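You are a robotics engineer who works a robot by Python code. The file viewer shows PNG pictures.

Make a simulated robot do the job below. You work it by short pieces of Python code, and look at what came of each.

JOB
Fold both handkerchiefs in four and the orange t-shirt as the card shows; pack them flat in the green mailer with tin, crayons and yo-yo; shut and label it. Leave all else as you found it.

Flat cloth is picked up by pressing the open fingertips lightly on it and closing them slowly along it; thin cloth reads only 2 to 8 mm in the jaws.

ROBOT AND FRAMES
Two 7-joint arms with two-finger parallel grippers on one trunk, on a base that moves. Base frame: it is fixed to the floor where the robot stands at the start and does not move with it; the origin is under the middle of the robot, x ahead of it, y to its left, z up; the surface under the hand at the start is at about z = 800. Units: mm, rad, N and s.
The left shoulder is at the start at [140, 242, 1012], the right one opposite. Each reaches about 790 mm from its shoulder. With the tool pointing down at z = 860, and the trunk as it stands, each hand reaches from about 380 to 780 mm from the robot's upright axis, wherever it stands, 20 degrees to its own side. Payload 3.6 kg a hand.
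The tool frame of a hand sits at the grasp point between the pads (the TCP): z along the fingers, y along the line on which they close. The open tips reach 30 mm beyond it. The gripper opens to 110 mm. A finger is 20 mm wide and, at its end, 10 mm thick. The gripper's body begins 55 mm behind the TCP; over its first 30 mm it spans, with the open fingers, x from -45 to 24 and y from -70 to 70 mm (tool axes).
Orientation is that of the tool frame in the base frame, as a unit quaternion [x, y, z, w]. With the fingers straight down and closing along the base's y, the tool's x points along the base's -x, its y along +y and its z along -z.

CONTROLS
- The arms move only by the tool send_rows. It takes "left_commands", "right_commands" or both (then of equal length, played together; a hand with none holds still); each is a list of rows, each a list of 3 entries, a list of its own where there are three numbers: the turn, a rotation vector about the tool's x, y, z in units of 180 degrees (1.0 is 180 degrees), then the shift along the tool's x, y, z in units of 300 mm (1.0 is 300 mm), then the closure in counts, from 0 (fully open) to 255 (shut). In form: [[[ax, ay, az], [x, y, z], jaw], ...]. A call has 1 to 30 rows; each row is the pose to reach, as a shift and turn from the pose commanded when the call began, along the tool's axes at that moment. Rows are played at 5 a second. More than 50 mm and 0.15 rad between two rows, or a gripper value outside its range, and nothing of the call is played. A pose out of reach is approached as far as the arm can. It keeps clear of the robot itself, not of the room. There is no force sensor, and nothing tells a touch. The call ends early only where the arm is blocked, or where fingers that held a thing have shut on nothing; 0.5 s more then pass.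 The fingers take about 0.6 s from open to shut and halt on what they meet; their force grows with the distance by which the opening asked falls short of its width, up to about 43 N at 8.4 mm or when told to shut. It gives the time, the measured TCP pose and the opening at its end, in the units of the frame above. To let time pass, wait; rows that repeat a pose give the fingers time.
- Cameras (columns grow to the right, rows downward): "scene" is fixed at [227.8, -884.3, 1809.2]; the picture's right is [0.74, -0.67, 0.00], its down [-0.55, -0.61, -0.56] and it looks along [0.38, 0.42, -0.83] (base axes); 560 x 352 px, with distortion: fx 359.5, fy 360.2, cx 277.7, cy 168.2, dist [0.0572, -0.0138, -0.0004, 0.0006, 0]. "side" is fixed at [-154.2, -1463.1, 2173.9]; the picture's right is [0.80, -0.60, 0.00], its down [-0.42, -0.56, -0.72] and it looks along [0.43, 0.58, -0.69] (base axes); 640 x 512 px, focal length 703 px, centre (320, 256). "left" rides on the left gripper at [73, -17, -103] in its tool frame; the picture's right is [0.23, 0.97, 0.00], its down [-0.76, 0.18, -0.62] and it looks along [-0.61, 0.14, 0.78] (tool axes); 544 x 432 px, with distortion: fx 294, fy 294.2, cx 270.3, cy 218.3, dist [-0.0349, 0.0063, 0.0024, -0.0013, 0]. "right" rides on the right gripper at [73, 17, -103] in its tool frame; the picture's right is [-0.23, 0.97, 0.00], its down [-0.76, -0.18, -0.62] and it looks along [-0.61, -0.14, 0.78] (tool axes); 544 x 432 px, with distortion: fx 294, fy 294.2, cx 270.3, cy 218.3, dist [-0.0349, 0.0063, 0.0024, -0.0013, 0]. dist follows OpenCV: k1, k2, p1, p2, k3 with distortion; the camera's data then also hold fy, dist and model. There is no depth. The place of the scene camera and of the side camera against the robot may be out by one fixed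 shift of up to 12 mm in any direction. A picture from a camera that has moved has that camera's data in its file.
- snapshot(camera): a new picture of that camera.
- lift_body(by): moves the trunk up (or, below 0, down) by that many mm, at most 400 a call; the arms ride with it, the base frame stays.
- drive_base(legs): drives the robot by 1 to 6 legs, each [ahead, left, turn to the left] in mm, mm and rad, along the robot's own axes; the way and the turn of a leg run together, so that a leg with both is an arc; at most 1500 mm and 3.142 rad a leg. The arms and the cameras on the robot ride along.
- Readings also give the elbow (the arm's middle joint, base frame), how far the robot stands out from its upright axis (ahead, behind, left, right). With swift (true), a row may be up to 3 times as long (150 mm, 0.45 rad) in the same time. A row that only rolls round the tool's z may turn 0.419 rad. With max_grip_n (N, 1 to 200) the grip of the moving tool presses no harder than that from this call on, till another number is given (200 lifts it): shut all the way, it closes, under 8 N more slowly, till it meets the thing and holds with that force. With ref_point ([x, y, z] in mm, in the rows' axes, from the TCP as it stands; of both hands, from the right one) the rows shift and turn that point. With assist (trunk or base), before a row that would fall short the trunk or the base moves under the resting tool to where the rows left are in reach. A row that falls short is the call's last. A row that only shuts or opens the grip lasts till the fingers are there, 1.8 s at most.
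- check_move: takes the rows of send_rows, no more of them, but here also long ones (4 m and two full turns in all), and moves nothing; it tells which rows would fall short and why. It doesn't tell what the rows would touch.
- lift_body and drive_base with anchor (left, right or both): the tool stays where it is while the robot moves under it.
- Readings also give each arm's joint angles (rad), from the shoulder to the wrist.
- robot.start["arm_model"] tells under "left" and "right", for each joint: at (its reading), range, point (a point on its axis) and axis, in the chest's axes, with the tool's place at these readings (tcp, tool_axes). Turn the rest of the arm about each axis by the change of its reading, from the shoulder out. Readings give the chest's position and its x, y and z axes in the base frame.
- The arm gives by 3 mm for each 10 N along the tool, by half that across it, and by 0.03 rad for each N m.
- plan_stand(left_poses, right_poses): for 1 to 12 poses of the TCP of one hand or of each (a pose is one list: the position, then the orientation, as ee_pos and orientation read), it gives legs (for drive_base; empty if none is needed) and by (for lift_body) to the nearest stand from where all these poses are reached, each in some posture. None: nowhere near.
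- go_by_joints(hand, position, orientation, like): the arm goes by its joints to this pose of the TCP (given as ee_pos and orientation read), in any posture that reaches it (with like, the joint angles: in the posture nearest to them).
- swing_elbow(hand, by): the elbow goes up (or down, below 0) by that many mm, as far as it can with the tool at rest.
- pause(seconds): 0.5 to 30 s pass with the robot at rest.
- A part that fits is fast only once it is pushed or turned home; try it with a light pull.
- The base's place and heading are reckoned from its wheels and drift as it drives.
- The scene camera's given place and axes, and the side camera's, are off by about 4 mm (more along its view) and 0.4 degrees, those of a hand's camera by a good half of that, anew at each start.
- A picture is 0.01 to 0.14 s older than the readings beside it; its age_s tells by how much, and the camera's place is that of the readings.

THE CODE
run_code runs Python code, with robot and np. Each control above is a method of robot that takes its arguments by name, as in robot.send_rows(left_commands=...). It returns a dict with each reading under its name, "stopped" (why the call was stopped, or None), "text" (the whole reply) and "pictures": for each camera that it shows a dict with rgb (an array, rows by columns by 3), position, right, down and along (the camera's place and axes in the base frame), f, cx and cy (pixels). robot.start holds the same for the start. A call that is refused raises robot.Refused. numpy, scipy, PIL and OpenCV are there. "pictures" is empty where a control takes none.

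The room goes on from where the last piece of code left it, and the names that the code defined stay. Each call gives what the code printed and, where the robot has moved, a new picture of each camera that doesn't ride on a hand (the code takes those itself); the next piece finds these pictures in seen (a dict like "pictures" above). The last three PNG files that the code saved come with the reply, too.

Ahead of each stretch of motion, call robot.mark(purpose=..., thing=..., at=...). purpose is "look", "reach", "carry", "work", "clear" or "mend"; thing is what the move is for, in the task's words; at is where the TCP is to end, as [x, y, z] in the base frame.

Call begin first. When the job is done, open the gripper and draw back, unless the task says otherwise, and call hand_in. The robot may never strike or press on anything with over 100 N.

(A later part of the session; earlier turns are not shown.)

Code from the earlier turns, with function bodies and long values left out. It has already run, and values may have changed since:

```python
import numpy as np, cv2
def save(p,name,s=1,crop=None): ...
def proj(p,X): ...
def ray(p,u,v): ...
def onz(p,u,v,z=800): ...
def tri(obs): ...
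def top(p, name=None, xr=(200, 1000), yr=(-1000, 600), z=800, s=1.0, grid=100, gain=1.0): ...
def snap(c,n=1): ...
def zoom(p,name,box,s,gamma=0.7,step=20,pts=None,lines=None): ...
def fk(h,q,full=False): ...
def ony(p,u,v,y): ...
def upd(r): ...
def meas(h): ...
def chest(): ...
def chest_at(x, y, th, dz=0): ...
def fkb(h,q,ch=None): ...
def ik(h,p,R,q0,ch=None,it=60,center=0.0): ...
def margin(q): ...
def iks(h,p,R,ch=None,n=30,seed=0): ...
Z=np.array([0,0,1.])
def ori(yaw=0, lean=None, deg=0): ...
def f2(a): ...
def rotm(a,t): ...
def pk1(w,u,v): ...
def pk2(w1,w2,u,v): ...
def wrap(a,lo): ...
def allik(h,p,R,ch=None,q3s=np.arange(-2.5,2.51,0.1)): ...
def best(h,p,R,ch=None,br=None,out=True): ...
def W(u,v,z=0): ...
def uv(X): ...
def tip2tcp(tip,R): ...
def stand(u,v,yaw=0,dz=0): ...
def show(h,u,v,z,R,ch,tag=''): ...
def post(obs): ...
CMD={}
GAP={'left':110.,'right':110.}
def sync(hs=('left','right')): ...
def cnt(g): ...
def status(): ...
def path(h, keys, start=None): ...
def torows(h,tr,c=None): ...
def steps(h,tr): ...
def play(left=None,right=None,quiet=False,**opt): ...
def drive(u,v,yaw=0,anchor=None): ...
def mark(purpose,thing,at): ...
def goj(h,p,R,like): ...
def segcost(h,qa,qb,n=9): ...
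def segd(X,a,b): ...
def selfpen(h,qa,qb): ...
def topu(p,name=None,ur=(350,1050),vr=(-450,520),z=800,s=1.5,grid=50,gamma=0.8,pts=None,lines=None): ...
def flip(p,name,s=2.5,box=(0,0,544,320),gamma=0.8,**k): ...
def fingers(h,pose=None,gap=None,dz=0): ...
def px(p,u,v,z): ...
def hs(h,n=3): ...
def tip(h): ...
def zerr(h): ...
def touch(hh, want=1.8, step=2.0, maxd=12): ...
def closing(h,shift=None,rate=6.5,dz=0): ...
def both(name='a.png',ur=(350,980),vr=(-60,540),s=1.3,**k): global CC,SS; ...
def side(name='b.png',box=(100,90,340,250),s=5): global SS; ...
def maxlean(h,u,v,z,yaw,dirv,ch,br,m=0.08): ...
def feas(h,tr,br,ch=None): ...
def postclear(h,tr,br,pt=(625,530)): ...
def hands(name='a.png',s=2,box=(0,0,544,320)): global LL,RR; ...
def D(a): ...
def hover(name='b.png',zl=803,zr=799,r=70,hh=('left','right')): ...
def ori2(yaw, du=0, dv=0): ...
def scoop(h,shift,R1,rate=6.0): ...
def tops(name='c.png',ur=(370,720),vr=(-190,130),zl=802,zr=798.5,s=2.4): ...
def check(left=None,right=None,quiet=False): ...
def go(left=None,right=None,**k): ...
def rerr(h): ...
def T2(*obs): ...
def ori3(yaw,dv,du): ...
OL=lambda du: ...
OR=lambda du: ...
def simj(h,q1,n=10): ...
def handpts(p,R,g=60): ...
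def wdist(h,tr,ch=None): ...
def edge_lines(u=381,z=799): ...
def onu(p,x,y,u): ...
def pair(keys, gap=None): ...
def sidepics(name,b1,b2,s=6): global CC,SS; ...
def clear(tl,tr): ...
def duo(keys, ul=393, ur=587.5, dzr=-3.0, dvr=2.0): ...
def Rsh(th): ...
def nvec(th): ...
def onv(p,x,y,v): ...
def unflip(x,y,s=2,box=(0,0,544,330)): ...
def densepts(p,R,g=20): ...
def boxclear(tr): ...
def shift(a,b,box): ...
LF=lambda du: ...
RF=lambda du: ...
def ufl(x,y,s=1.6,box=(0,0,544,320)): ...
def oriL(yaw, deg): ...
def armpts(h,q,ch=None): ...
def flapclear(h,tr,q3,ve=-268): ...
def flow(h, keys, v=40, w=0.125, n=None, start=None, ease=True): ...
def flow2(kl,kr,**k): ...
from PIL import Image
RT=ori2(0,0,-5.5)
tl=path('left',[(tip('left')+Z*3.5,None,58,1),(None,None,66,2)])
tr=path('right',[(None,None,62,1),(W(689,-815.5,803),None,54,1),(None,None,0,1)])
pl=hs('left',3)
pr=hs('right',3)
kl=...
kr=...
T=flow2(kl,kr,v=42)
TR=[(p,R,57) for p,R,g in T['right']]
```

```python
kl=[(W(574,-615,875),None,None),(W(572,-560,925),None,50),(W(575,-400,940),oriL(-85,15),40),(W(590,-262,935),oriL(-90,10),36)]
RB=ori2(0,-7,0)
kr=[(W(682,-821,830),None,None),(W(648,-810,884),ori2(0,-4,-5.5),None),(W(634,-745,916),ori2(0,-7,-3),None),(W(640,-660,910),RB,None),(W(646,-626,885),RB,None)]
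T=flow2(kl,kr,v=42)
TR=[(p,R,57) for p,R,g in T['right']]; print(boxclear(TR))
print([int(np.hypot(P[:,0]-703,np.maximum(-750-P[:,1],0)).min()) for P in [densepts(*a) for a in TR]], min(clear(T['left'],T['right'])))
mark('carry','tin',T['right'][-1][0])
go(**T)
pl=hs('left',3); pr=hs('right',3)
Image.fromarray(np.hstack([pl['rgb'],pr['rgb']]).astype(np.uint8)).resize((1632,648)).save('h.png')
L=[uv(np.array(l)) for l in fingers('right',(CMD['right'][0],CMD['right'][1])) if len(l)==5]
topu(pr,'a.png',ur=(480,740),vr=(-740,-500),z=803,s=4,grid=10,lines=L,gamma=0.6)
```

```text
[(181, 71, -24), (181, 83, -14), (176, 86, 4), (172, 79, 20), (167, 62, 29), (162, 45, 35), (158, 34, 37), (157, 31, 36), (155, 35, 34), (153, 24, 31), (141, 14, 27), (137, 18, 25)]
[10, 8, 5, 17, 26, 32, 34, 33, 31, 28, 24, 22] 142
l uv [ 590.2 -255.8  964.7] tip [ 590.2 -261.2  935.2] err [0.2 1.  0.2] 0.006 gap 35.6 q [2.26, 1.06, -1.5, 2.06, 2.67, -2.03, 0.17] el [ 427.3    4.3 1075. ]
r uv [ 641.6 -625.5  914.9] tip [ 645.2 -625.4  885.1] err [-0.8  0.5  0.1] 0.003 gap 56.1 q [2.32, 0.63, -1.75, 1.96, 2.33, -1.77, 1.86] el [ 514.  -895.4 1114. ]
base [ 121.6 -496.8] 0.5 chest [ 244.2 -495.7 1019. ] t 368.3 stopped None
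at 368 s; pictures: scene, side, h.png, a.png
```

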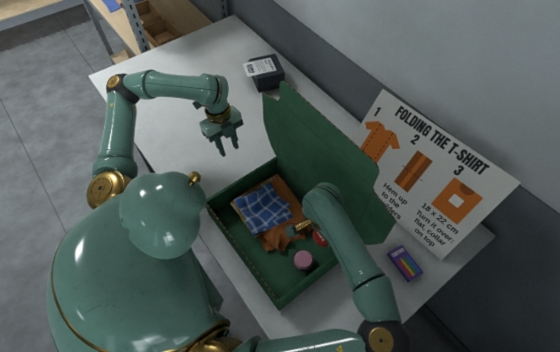

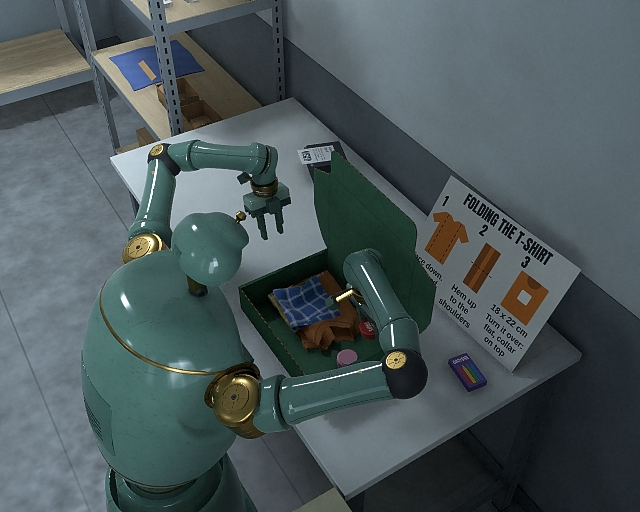

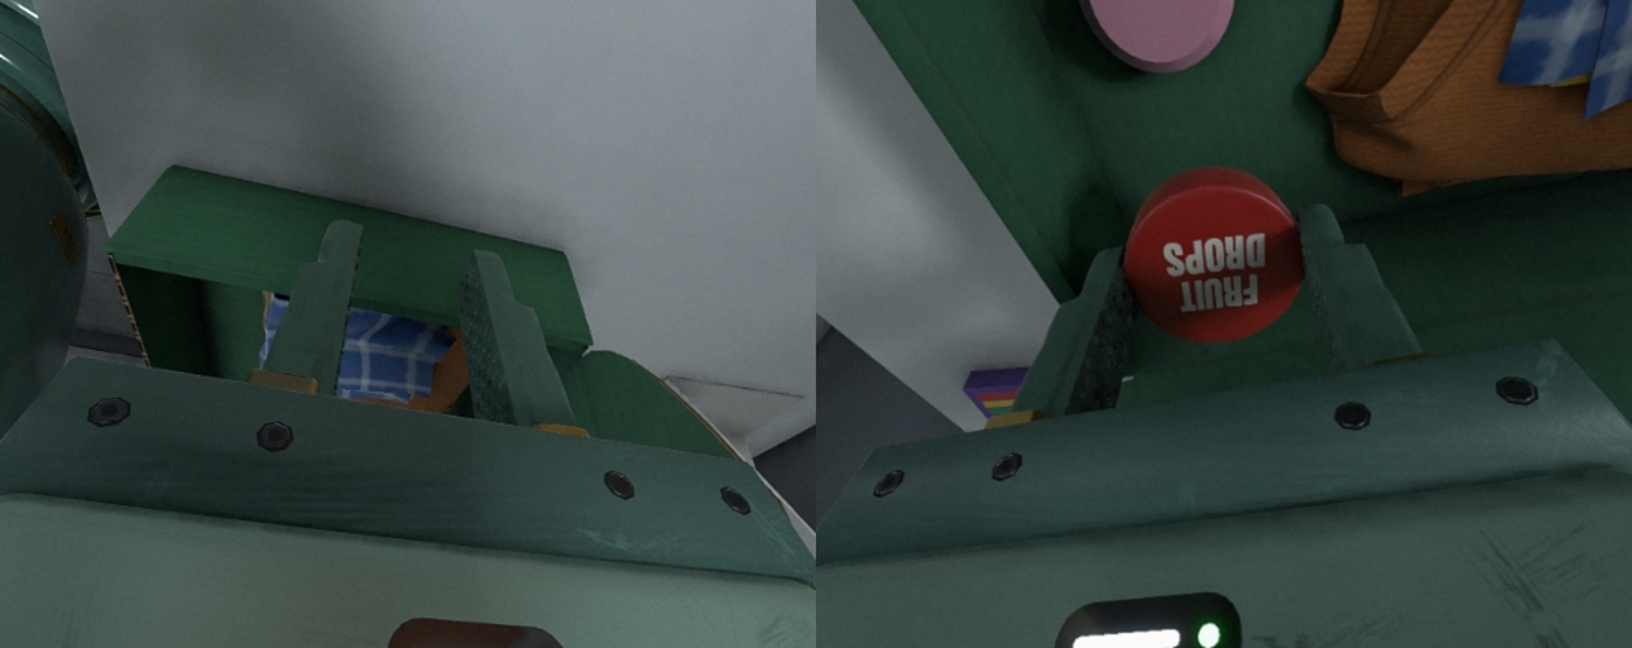

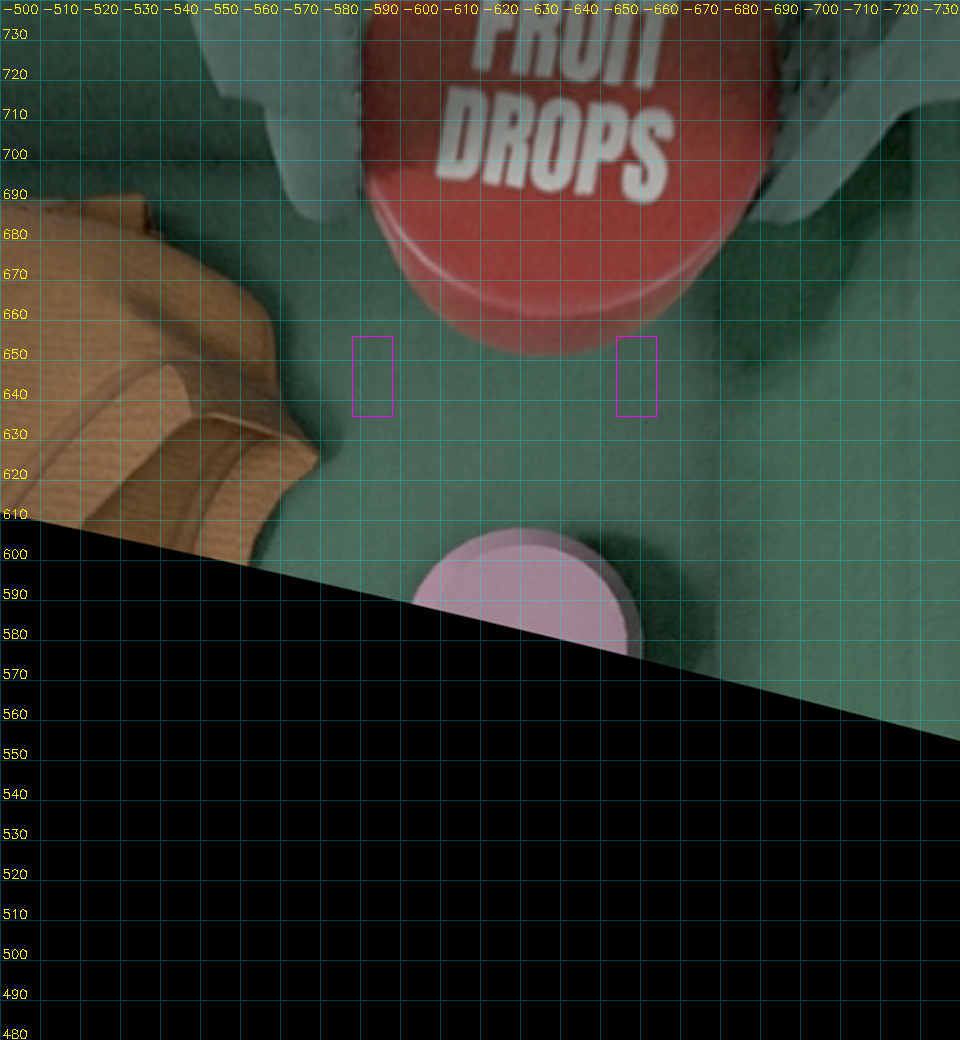

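```python
RB2=ori2(0,-4,0)
tr=flow('right',[(W(650,-620,850),None,None),(W(652,-619,809.5),RB2,None)],v=34)
print(boxclear([(p,R,57) for p,R,g in tr]))
mark('carry','tin',tr[-1][0])
go(right=tr)
touch(['right'],want=1.2,step=1.5,maxd=4)
pr=hs('right',3)
Image.fromarray(pr['rgb'].astype(np.uint8)).resize((1088,864)).save('h.png')
```

```text
[(129, 21, 23), (115, 16, 21), (108, 14, 16), (106, 9, 15)]
l uv [ 590.4 -256.   964.4] tip [ 590.3 -261.4  934.9] err [ 0.4  0.8 -0.1] 0.006 gap 35.6 q [2.26, 1.06, -1.5, 2.06, 2.67, -2.03, 0.17] el [ 427.3    4.3 1075. ]
r uv [ 649.8 -619.1  839.6] tip [ 652.1 -619.1  809.7] err [-0.1 -0.1  0.2] 0.005 gap 56.1 q [2.14, 0.6, -1.8, 1.93, 2.15, -1.67, 1.83] el [ 532.4 -887.2 1070.1]
base [ 121.6 -496.8] 0.5 chest [ 244.3 -495.6 1018.9] t 370.0 stopped None
{'right': (808.0, 1.5)}
at 370 s; pictures: scene, side, h.png
```

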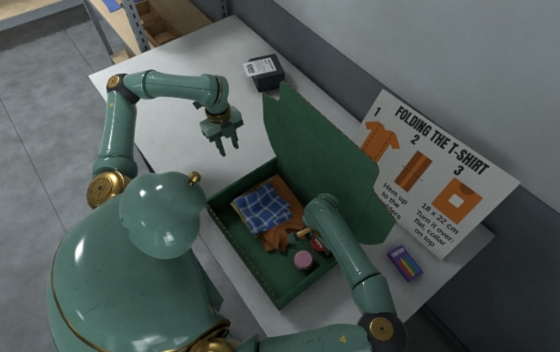

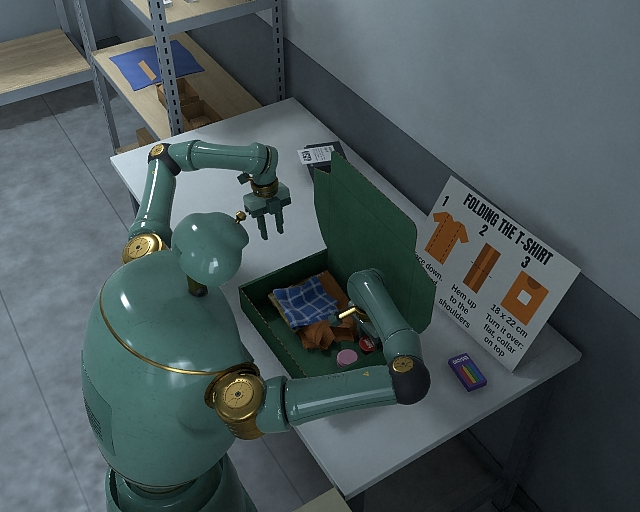

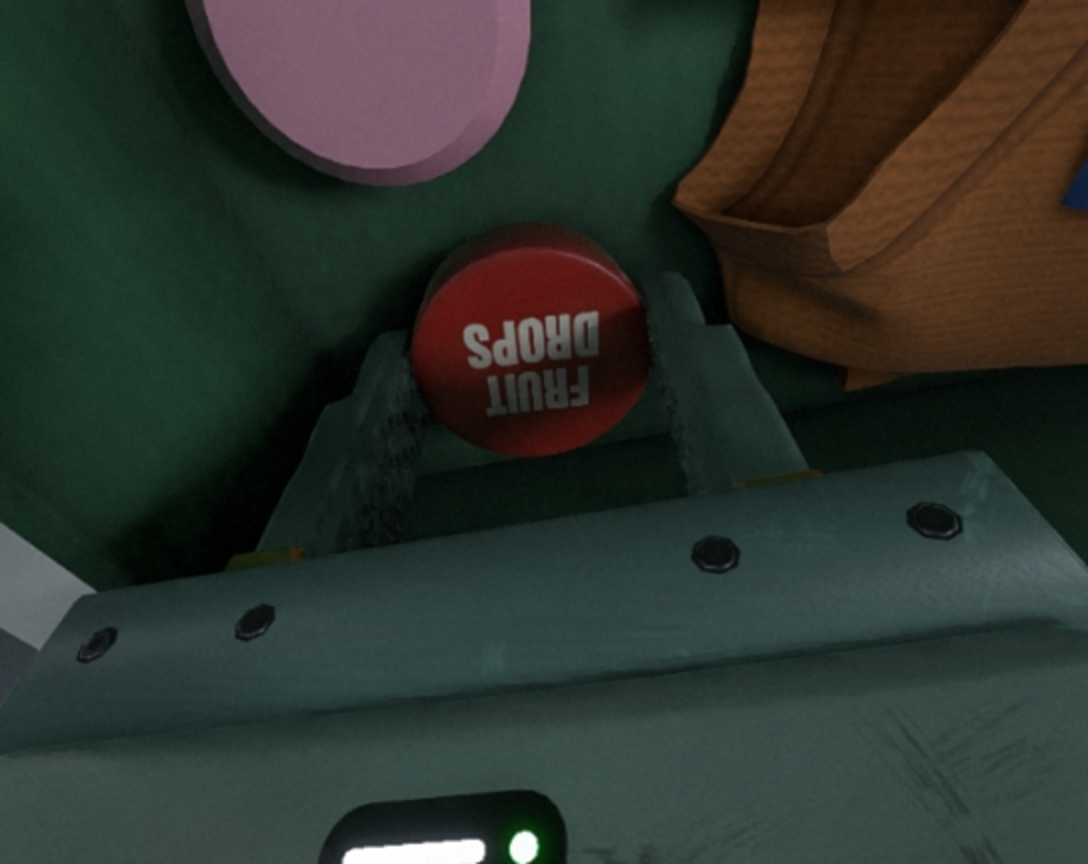

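```python
sc=snap('scene',3); sd=snap('side',3)
a=topu(sc,None,ur=(420,960),vr=(-920,-500),z=800,s=2,grid=20,gamma=0.7)
b=topu(sd,None,ur=(420,960),vr=(-920,-500),z=800,s=2,grid=20,gamma=0.7)
Image.fromarray(np.hstack([a,b])).save('a.png')
```

```text
at 370 s; pictures: a.png
```

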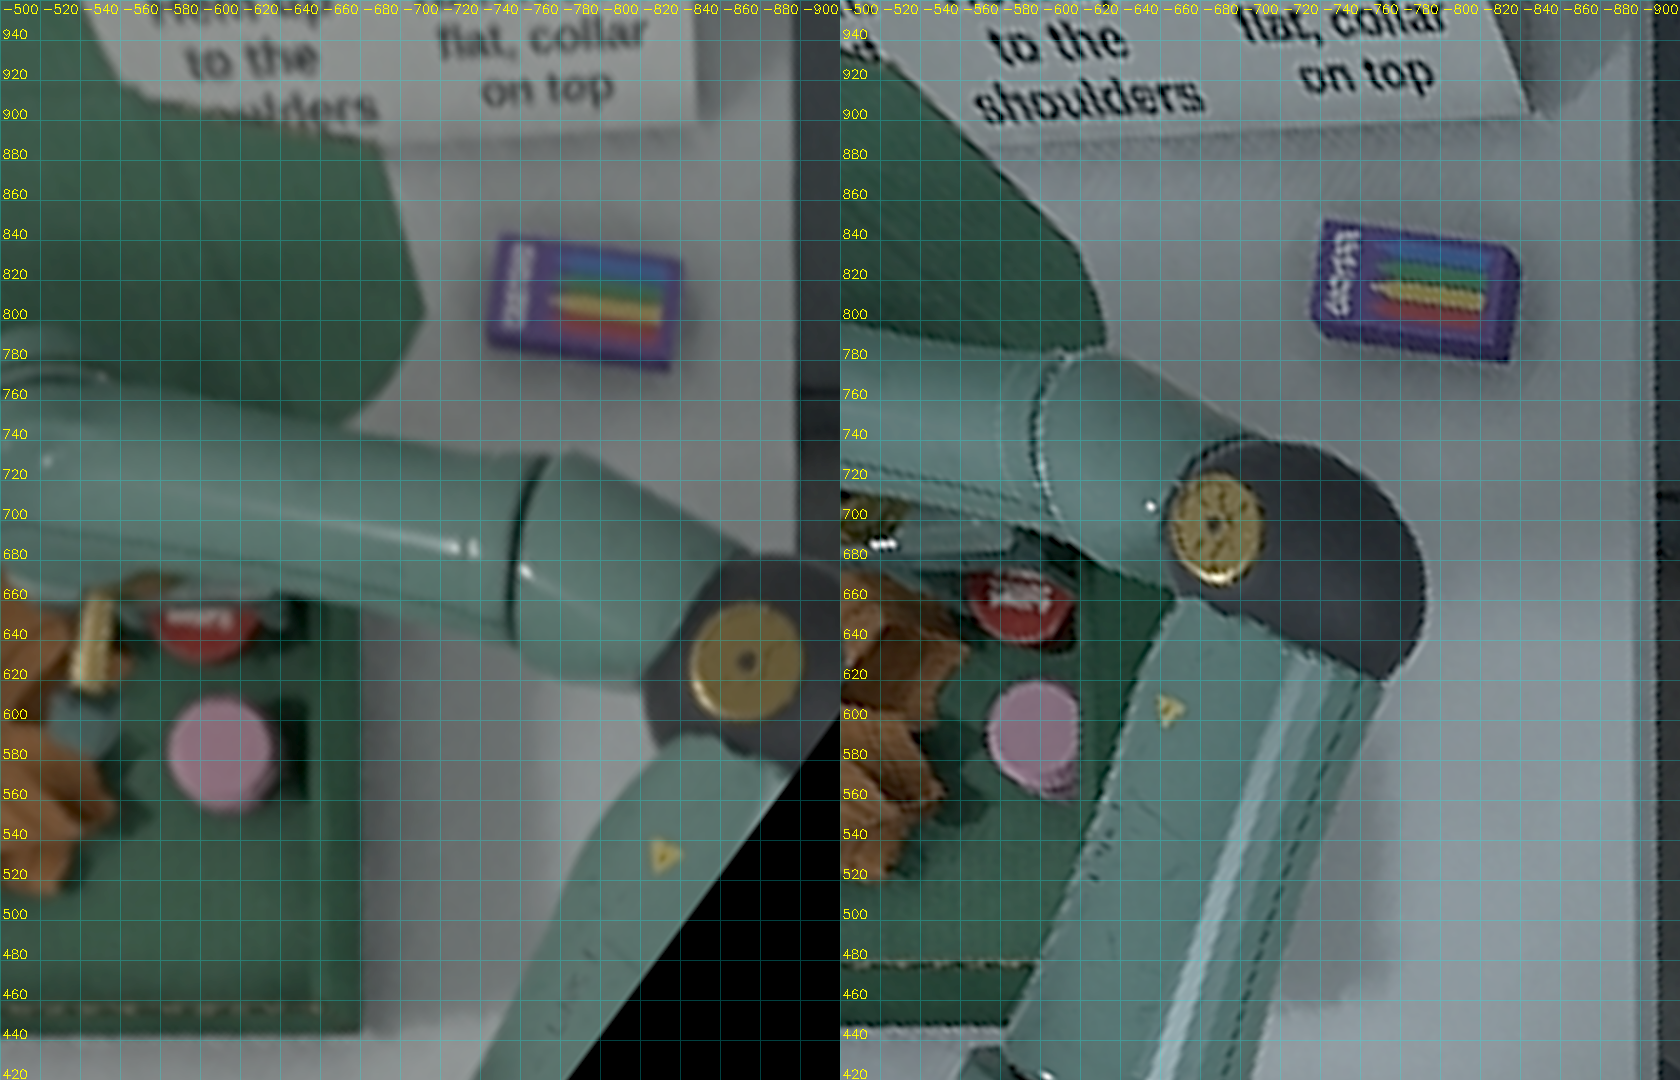

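```python
GAP['right']=56
t1=path('right',[(tip('right')+Z*1.5,None,61,1),(None,None,65,1)])
RC=ori2(82,0,-4)
kr=[(W(648,-620,860),ori2(0,-6,0),None),(W(632,-650,912),ori2(0,-7,0),None),(W(622,-760,918),ori2(20,-7,-3),None),(W(660,-845,905),ori2(50,-4,-4),70),(W(740,-842,880),ori2(75,0,-4),72),(W(792,-808,850),RC,72)]
tr=t1+flow('right',kr,v=44,start=t1[-1])
print(len(tr),boxclear(tr))
print([int(np.hypot(P[:,0]-703,np.maximum(-750-P[:,1],0)).min()) for P in [densepts(*a) for a in tr]])
def armflapR(tr,q3=-1.75,ve=-750):
    out=[]
    for p,R,g in tr:
        s=[o for o in allik('right',p,R,None,[q3]) if o[0][5]<0]
        if not s: out.append(None); continue
        A=armpts('right',s[0][0]); out.append(int(np.hypot(A[:,0]-703,np.maximum(ve-A[:,1],0)).min()))
    return out
print(armflapR(tr)); print(check(right=tr))
```

```text
18 [(106, 9, 15), (106, 9, 15), (112, 12, 17), (133, 16, 26), (150, 25, 37), (150, 39, 37), (150, 33, 33), (157, 44, 28), (165, 64, 18), (181, 87, 5), (199, 107, -10), (214, 118, -27), (225, 120, -43), (239, 123, -66), (255, 126, -92), (271, 125, -118), (286, 101, -148), (294, 90, -161)]
[12, 12, 14, 23, 34, 34, 37, 46, 52, 59, 64, 64, 58, 50, 43, 38, 23, 27]
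[66, 66, 70, 82, 95, 103, 106, 109, 114, 120, 126, 126, 119, 112, 109, 114, 105, 98]
True
at 370 s; pictures: scene, side
```

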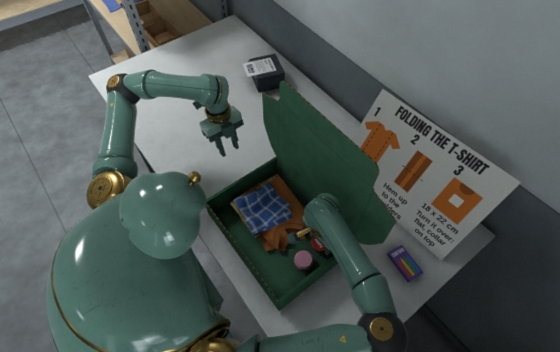

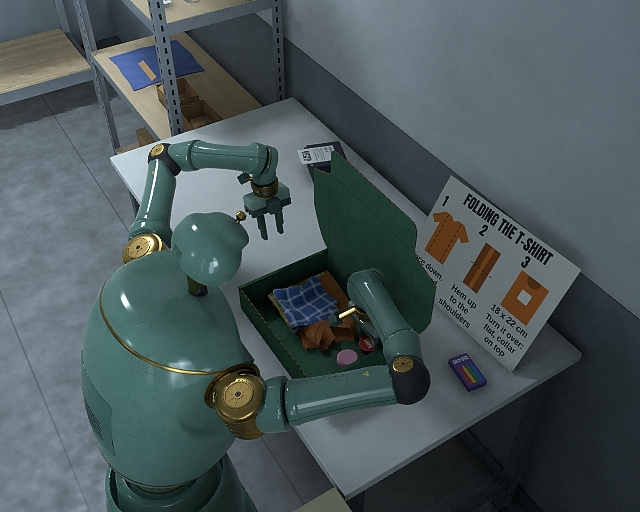

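```python
mark('clear','tin',tr[4][0]); 
mark('reach','crayons',tr[-1][0])
go(right=tr)
pr=hs('right',3)
Image.fromarray(pr['rgb'].astype(np.uint8)).resize((1088,864)).save('h.png')
L=[uv(np.array(l)) for l in fingers('right',(CMD['right'][0],CMD['right'][1])) if len(l)==5]
topu(pr,'a.png',ur=(700,900),vr=(-890,-710),z=812,s=4,grid=10,lines=L,gamma=0.7)
```

```text
l uv [ 590.3 -256.2  964.6] tip [ 590.2 -261.5  935.1] err [0.3 0.6 0.1] 0.004 gap 35.6 q [2.26, 1.06, -1.5, 2.06, 2.67, -2.03, 0.18] el [ 427.3    4.3 1075. ]
r uv [ 791.7 -809.4  879.9] tip [ 791.5 -807.2  850. ] err [-0.3  0.7 -0. ] 0.006 gap 71.0 q [1.95, 0.7, -1.43, 1.13, 2.31, -2.11, -0.27] el [ 520.6 -914.9 1025.8]
base [ 121.6 -496.8] 0.5 chest [ 244.2 -495.7 1019. ] t 374.4 stopped None
at 374 s; pictures: scene, side, h.png, a.png
```

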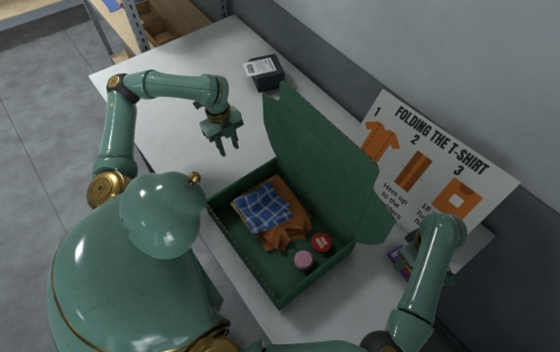

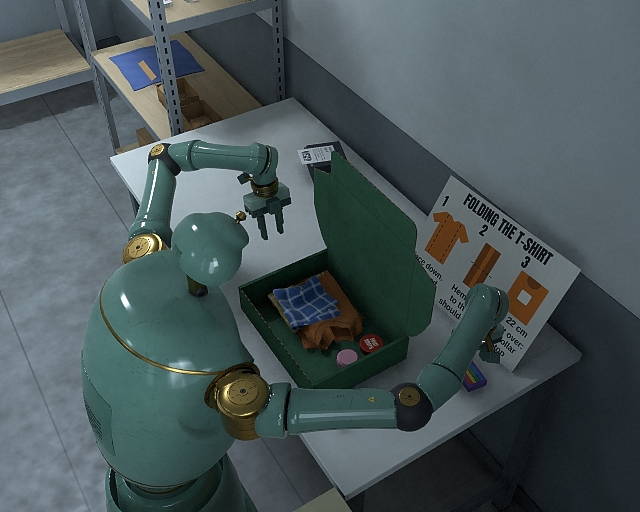

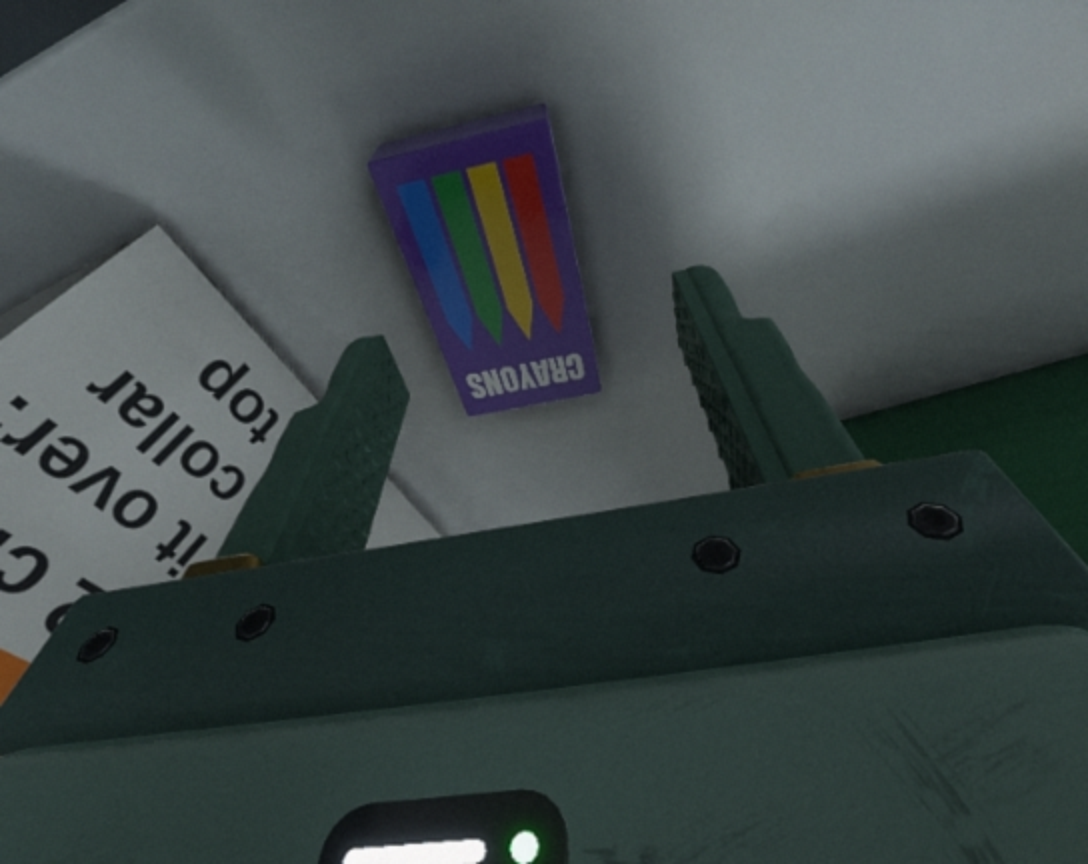

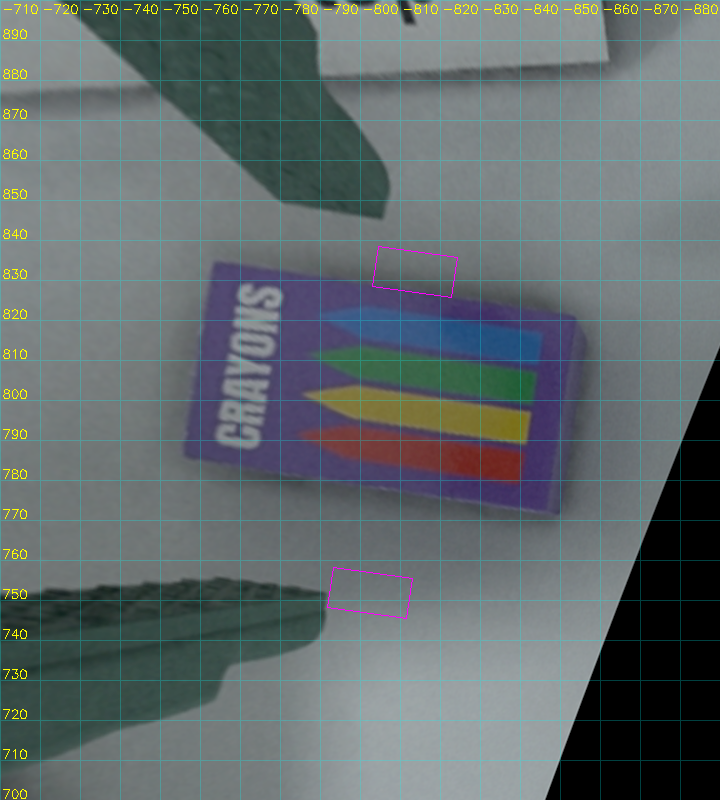

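```python
RC=ori2(81.5,0,-2)
tr=flow('right',[(W(801,-806,825),RC,68),(W(802.5,-805,802),RC,66)],v=28)
mark('reach','crayons',tr[-1][0])
go(right=tr)
print(zerr('right'))
go(right=path('right',[(None,None,55,1),(None,None,0,1)]),max_grip_n=9)
pr=hs('right',3)
Image.fromarray(pr['rgb'].astype(np.uint8)).resize((1088,864)).save('h.png')
```

```text
l uv [ 590.4 -256.   964.5] tip [ 590.3 -261.4  935. ] err [ 0.4  0.8 -0. ] 0.006 gap 35.6 q [2.26, 1.06, -1.5, 2.06, 2.67, -2.03, 0.17] el [ 427.3    4.3 1075. ]
r uv [ 802.8 -805.9  832.4] tip [ 802.7 -804.9  802.4] err [0.3 0.1 0.4] 0.004 gap 65.1 q [1.86, 0.66, -1.42, 1.08, 2.17, -2.01, -0.33] el [ 528.8 -903.5 1002.2]
base [ 121.6 -496.8] 0.5 chest [ 244.3 -495.6 1018.9] t 375.6 stopped None
0.4
l uv [ 590.4 -256.1  964.5] tip [ 590.3 -261.5  935. ] err [ 0.4  0.7 -0. ] 0.006 gap 35.6 q [2.26, 1.06, -1.5, 2.06, 2.67, -2.03, 0.17] el [ 427.3    4.3 1075. ]
r uv [ 802.4 -805.1  832.4] tip [ 802.2 -804.1  802.4] err [-0.1  0.9  0.4] 0.007 gap 49.3 q [1.86, 0.65, -1.42, 1.08, 2.18, -2.02, -0.32] el [ 528.8 -903.5 1002.2]
base [ 121.6 -496.8] 0.5 chest [ 244.4 -495.7 1018.9] t 377.2 stopped None
at 377 s; pictures: scene, side, h.png
```

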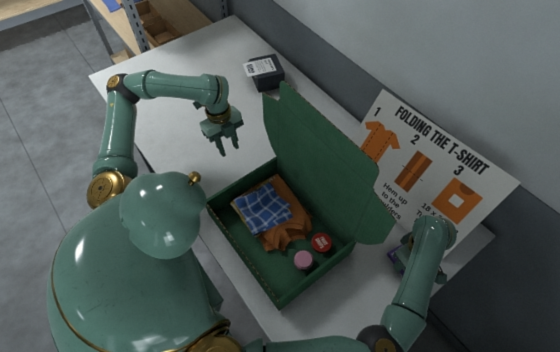

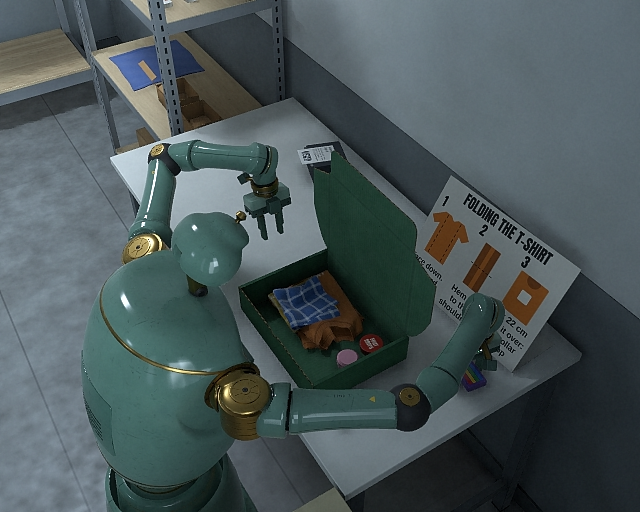

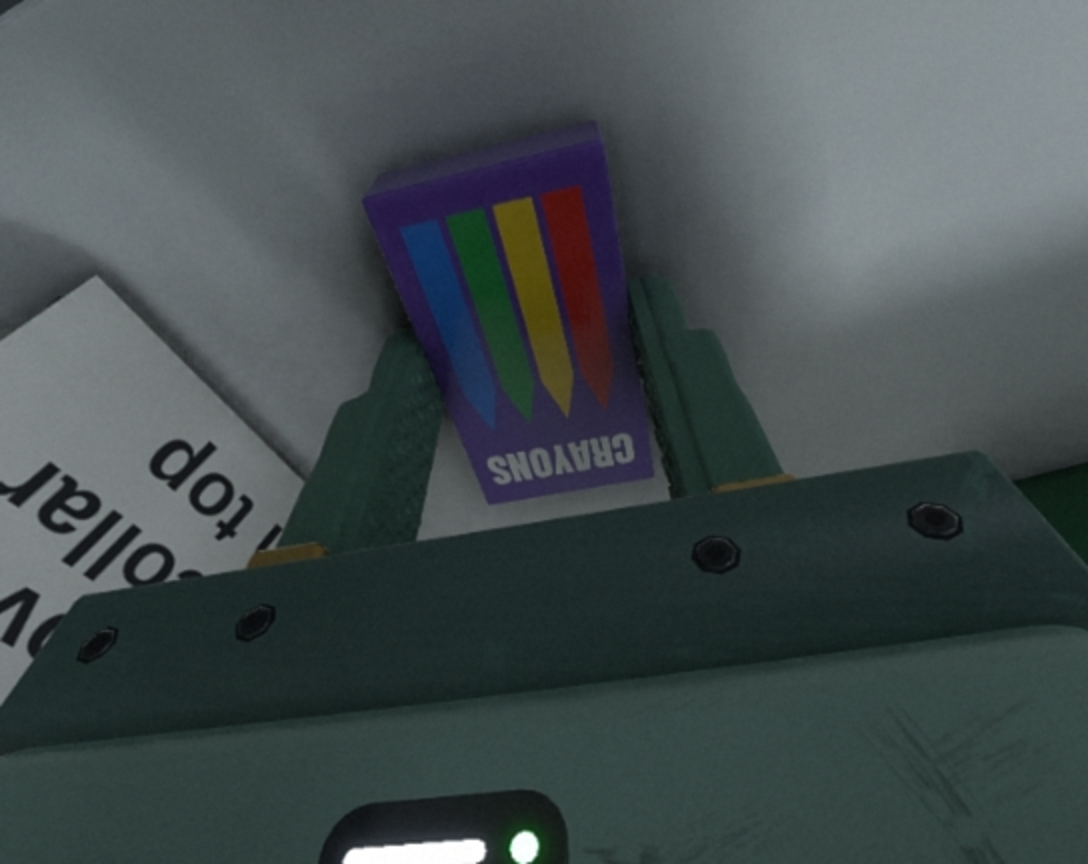

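```python
RD=ori2(90,0,0)
kr=[(W(795,-812,830),None,None),(W(730,-832,875),ori2(84,0,-3),None),(W(640,-818,905),ori2(87,0,-3),None),(W(560,-730,916),ori2(90,0,-2),None),(W(515,-640,908),RD,None),(W(506,-616,885),RD,None)]
tr=flow('right',kr,v=44)
TR=[(p,R,50) for p,R,g in tr]
print(len(tr),boxclear(TR)); print([int(np.hypot(P[:,0]-703,np.maximum(-750-P[:,1],0)).min()) for P in [densepts(*a) for a in TR]])
t2=flow('right',[(W(506,-616,806),RD,None)],start=tr[-1])
print(boxclear([(p,R,58) for p,R,g in t2]),wdist('right',tr+t2),check(right=tr+t2))
print([uv(p+30*R.as_matrix()[:,2]).round().tolist() for p,R,g in tr])
```

```text
12 [(296, 77, -167), (276, 100, -138), (251, 120, -102), (221, 124, -60), (195, 119, -21), (166, 104, 17), (131, 76, 46), (95, 48, 71), (70, 32, 91), (52, 29, 109), (32, 47, 125), (24, 56, 129)]
[33, 24, 37, 39, 34, 21, 43, 68, 88, 106, 122, 126]
[(18, 56, 129), (9, 50, 130), (8, 38, 130)] [540, 518, 488, 452, 417, 379, 349, 325, 307, 296, 290, 286, 280, 272, 271] True
[[798.0, -810.0, 823.0], [770.0, -824.0, 855.0], [734.0, -832.0, 873.0], [693.0, -829.0, 890.0], [655.0, -822.0, 902.0], [617.0, -804.0, 909.0], [589.0, -773.0, 914.0], [565.0, -737.0, 916.0], [544.0, -703.0, 915.0], [526.0, -666.0, 912.0], [510.0, -627.0, 899.0], [506.0, -616.0, 885.0]]
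at 377 s; pictures: scene, side
```

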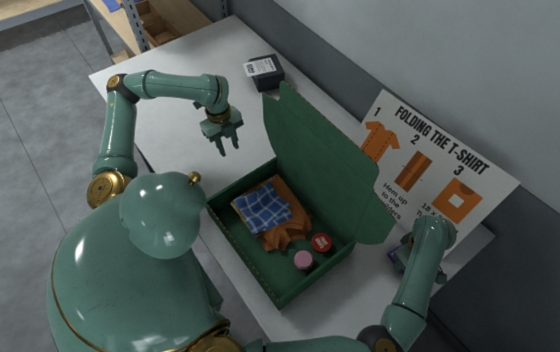

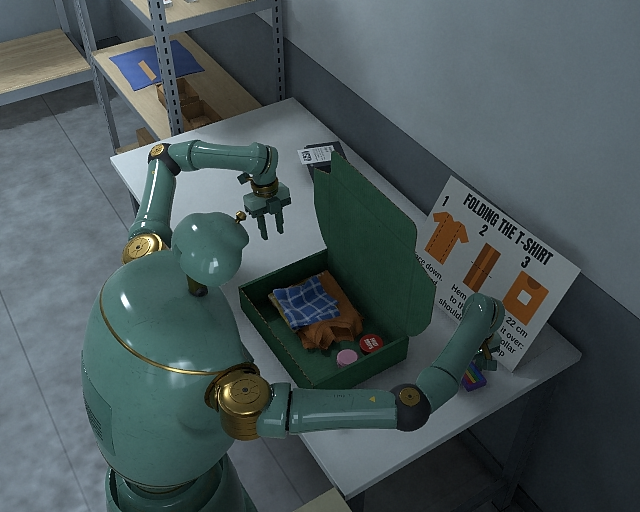

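```python
mark('carry','crayons',t2[-1][0])
go(right=tr)
pr=hs('right',3)
Image.fromarray(pr['rgb'].astype(np.uint8)).resize((1088,864)).save('h.png')
L=[uv(np.array(l)) for l in fingers('right',(CMD['right'][0],CMD['right'][1])) if len(l)==5]
a=topu(pr,None,ur=(420,620),vr=(-720,-520),z=800,s=4,grid=10,lines=L,gamma=0.6)
b=topu(pr,None,ur=(420,620),vr=(-720,-520),z=879,s=4,grid=10,lines=L,gamma=0.6)
Image.fromarray(np.hstack([a,b])).save('a.png')
```

```text
l uv [ 590.3 -256.   964.5] tip [ 590.2 -261.4  935. ] err [ 0.3  0.8 -0. ] 0.006 gap 35.6 q [2.26, 1.06, -1.5, 2.06, 2.67, -2.03, 0.18] el [ 427.3    4.3 1075. ]
r uv [ 505.8 -615.4  915.6] tip [ 505.6 -615.4  885.6] err [-0.2  0.6  0.6] 0.006 gap 49.3 q [2.24, 0.66, -1.53, 2.35, 2.54, -1.9, 0.74] el [ 513.9 -904.6 1098.8]
base [ 121.6 -496.8] 0.5 chest [ 244.2 -495.5 1018.9] t 380.1 stopped None
at 380 s; pictures: scene, side, h.png, a.png
```

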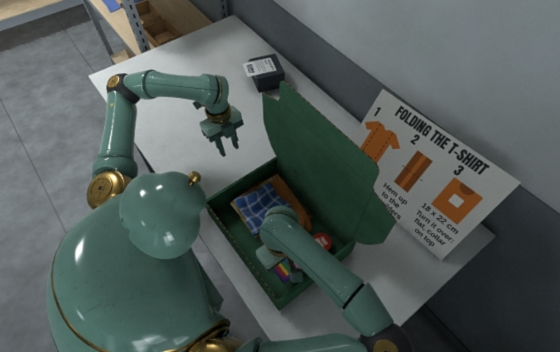

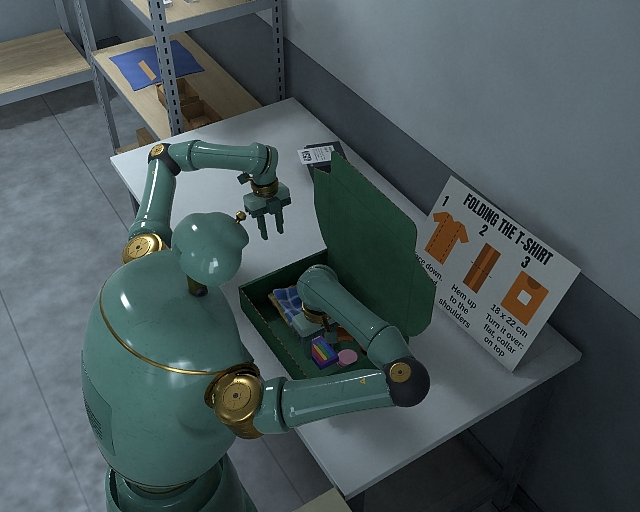

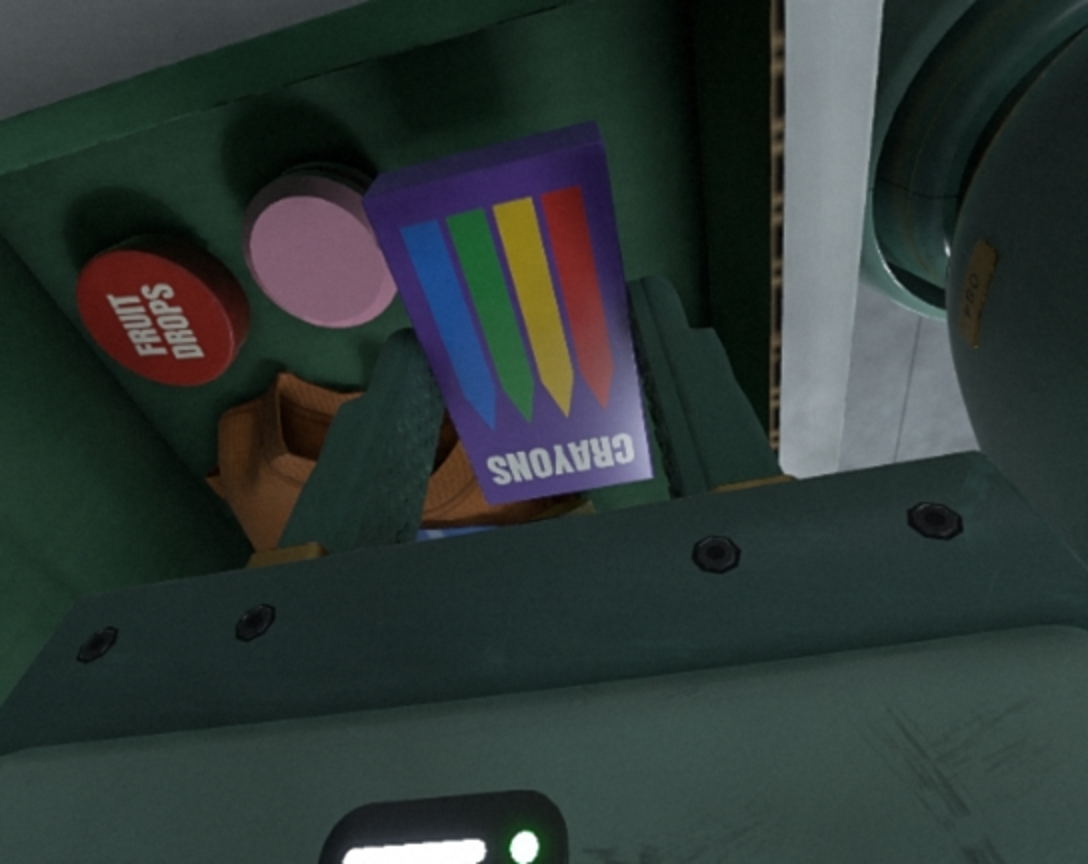

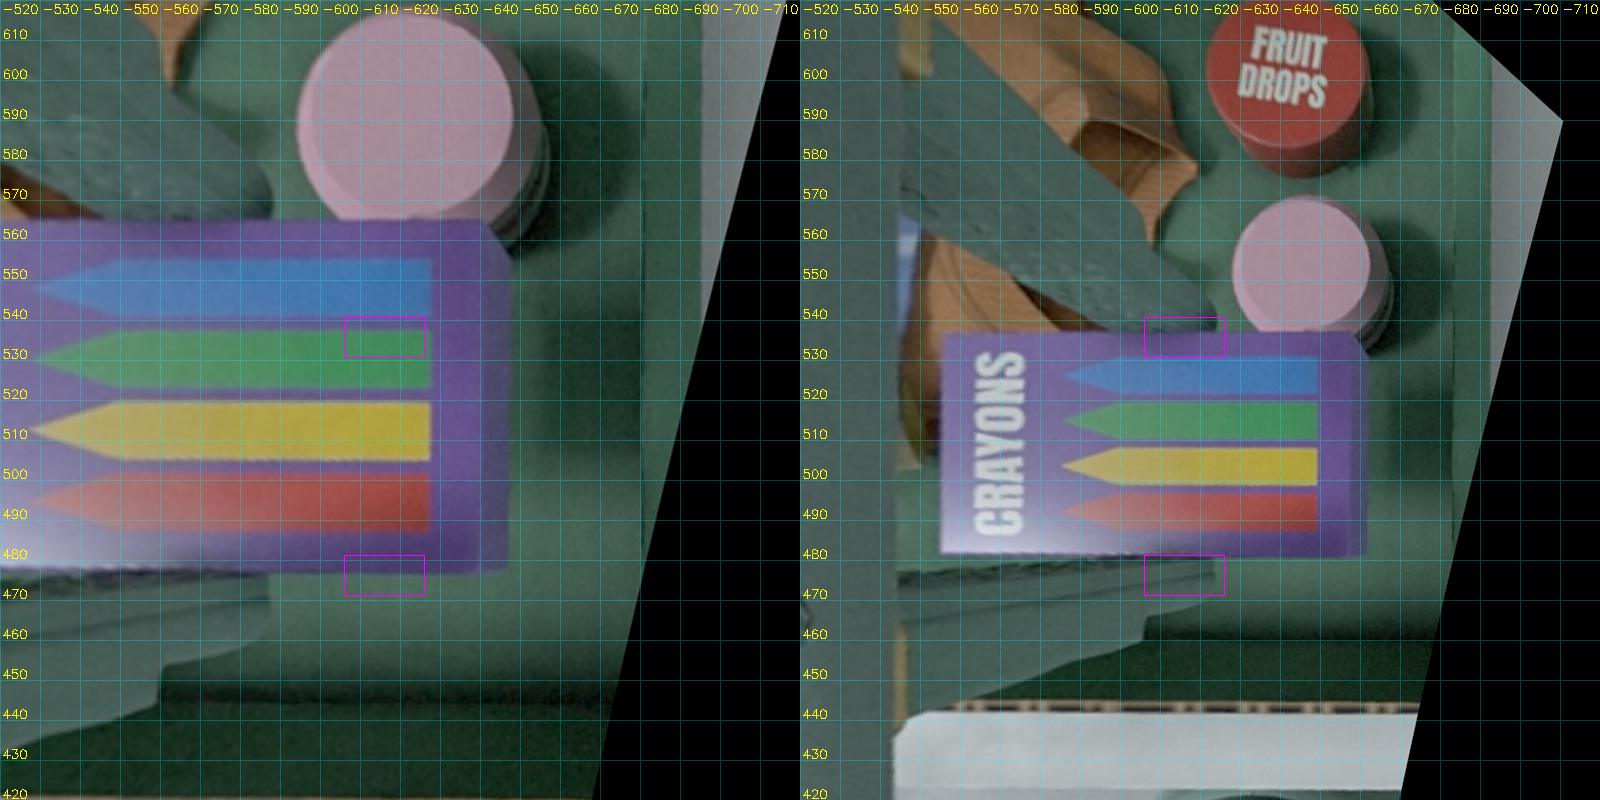

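```python
tr=flow('right',[(W(506,-617,806.5),RD,None)],v=32)
mark('carry','crayons',tr[-1][0])
go(right=tr)
touch(['right'],want=1.2,step=1.5,maxd=4)
pr=hs('right',3)
Image.fromarray(pr['rgb'].astype(np.uint8)).resize((1088,864)).save('h.png')
```

```text
l uv [ 590.1 -255.6  964.6] tip [ 590.1 -261.   935.1] err [0.1 1.2 0.1] 0.004 gap 35.6 q [2.26, 1.06, -1.5, 2.06, 2.67, -2.03, 0.17] el [ 427.3    4.3 1075. ]
r uv [ 506.5 -616.1  838.5] tip [ 506.4 -616.1  808.5] err [0.5 0.9 2. ] 0.006 gap 49.3 q [2.03, 0.66, -1.62, 2.4, 2.23, -1.83, 0.75] el [ 526.  -905.4 1042.9]
base [ 121.7 -496.8] 0.5 chest [ 243.9 -495.2 1019.3] t 381.2 stopped None
at 381 s; pictures: scene, side, h.png
```

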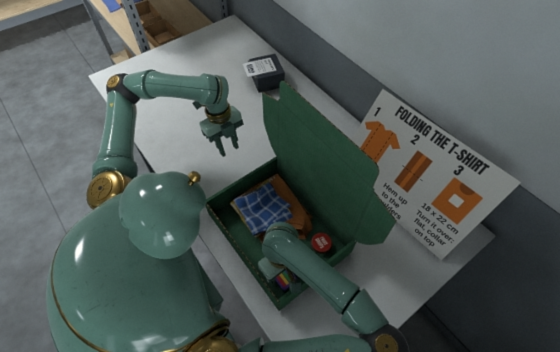

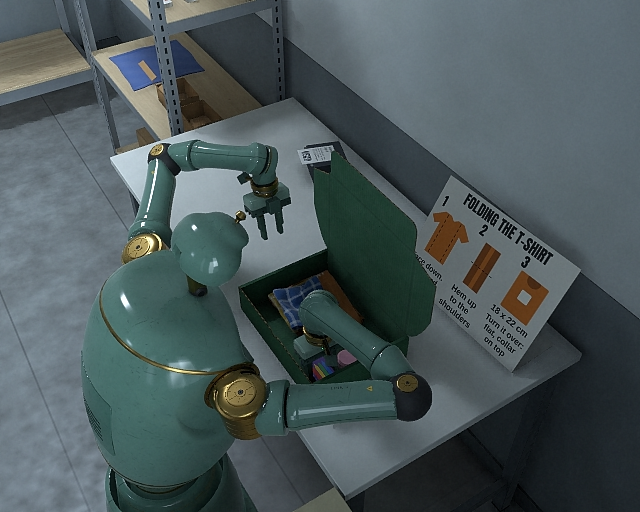

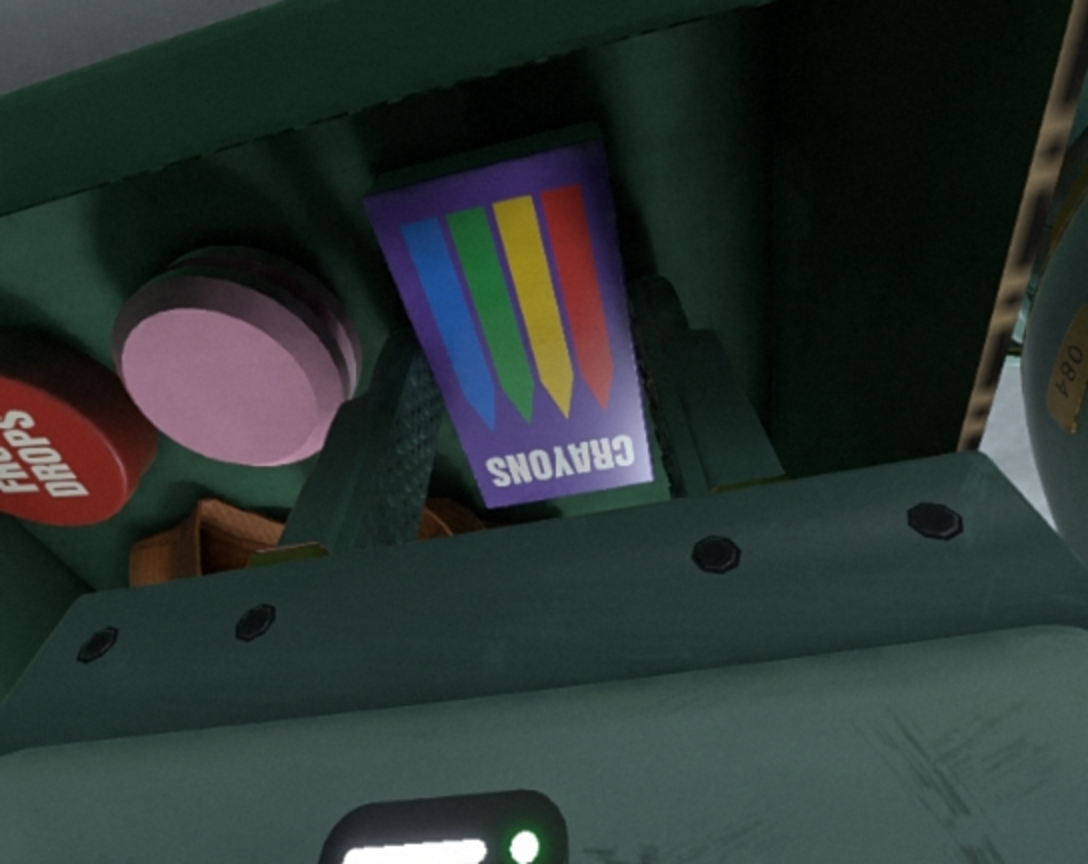

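```python
GAP['right']=49.5
t1=path('right',[(tip('right')+Z*2,None,54,1),(None,None,58,1)])
tr=t1+flow('right',[(W(508,-618,860),None,None),(W(520,-645,915),None,50),(W(560,-720,935),oriL(90,6),40),(W(590,-765,935),oriL(90,10),36)],v=44,start=t1[-1])
print(boxclear(tr))
mark('clear','crayons',tr[-1][0])
go(right=tr)
sidepics('a.png',(195,70,415,320),(225,140,455,400),s=4)
pl=hs('left',3); pr=hs('right',3)
Image.fromarray(np.hstack([pl['rgb'],pr['rgb']]).astype(np.uint8)).resize((1632,648)).save('h.png')
```

```text
[(10, 40, 129), (9, 40, 129), (12, 52, 129), (25, 50, 126), (47, 42, 117), (71, 44, 100), (94, 53, 80), (126, 71, 56), (141, 82, 45)]
l uv [ 590.3 -256.1  964.6] tip [ 590.2 -261.5  935.1] err [0.3 0.7 0.1] 0.006 gap 35.6 q [2.26, 1.06, -1.5, 2.06, 2.67, -2.03, 0.17] el [ 427.3    4.3 1075. ]
r uv [ 590.2 -769.7  965.2] tip [ 590.3 -764.6  935.6] err [0.2 0.5 0.7] 0.004 gap 37.2 q [2.22, 1.15, -1.46, 2.06, 2.71, -2.13, 0.14] el [  409.6 -1009.9  1062.8]
base [ 121.6 -496.8] 0.5 chest [ 244.  -495.7 1019.1] t 383.6 stopped None
at 384 s; pictures: scene, side, a.png, h.png
```

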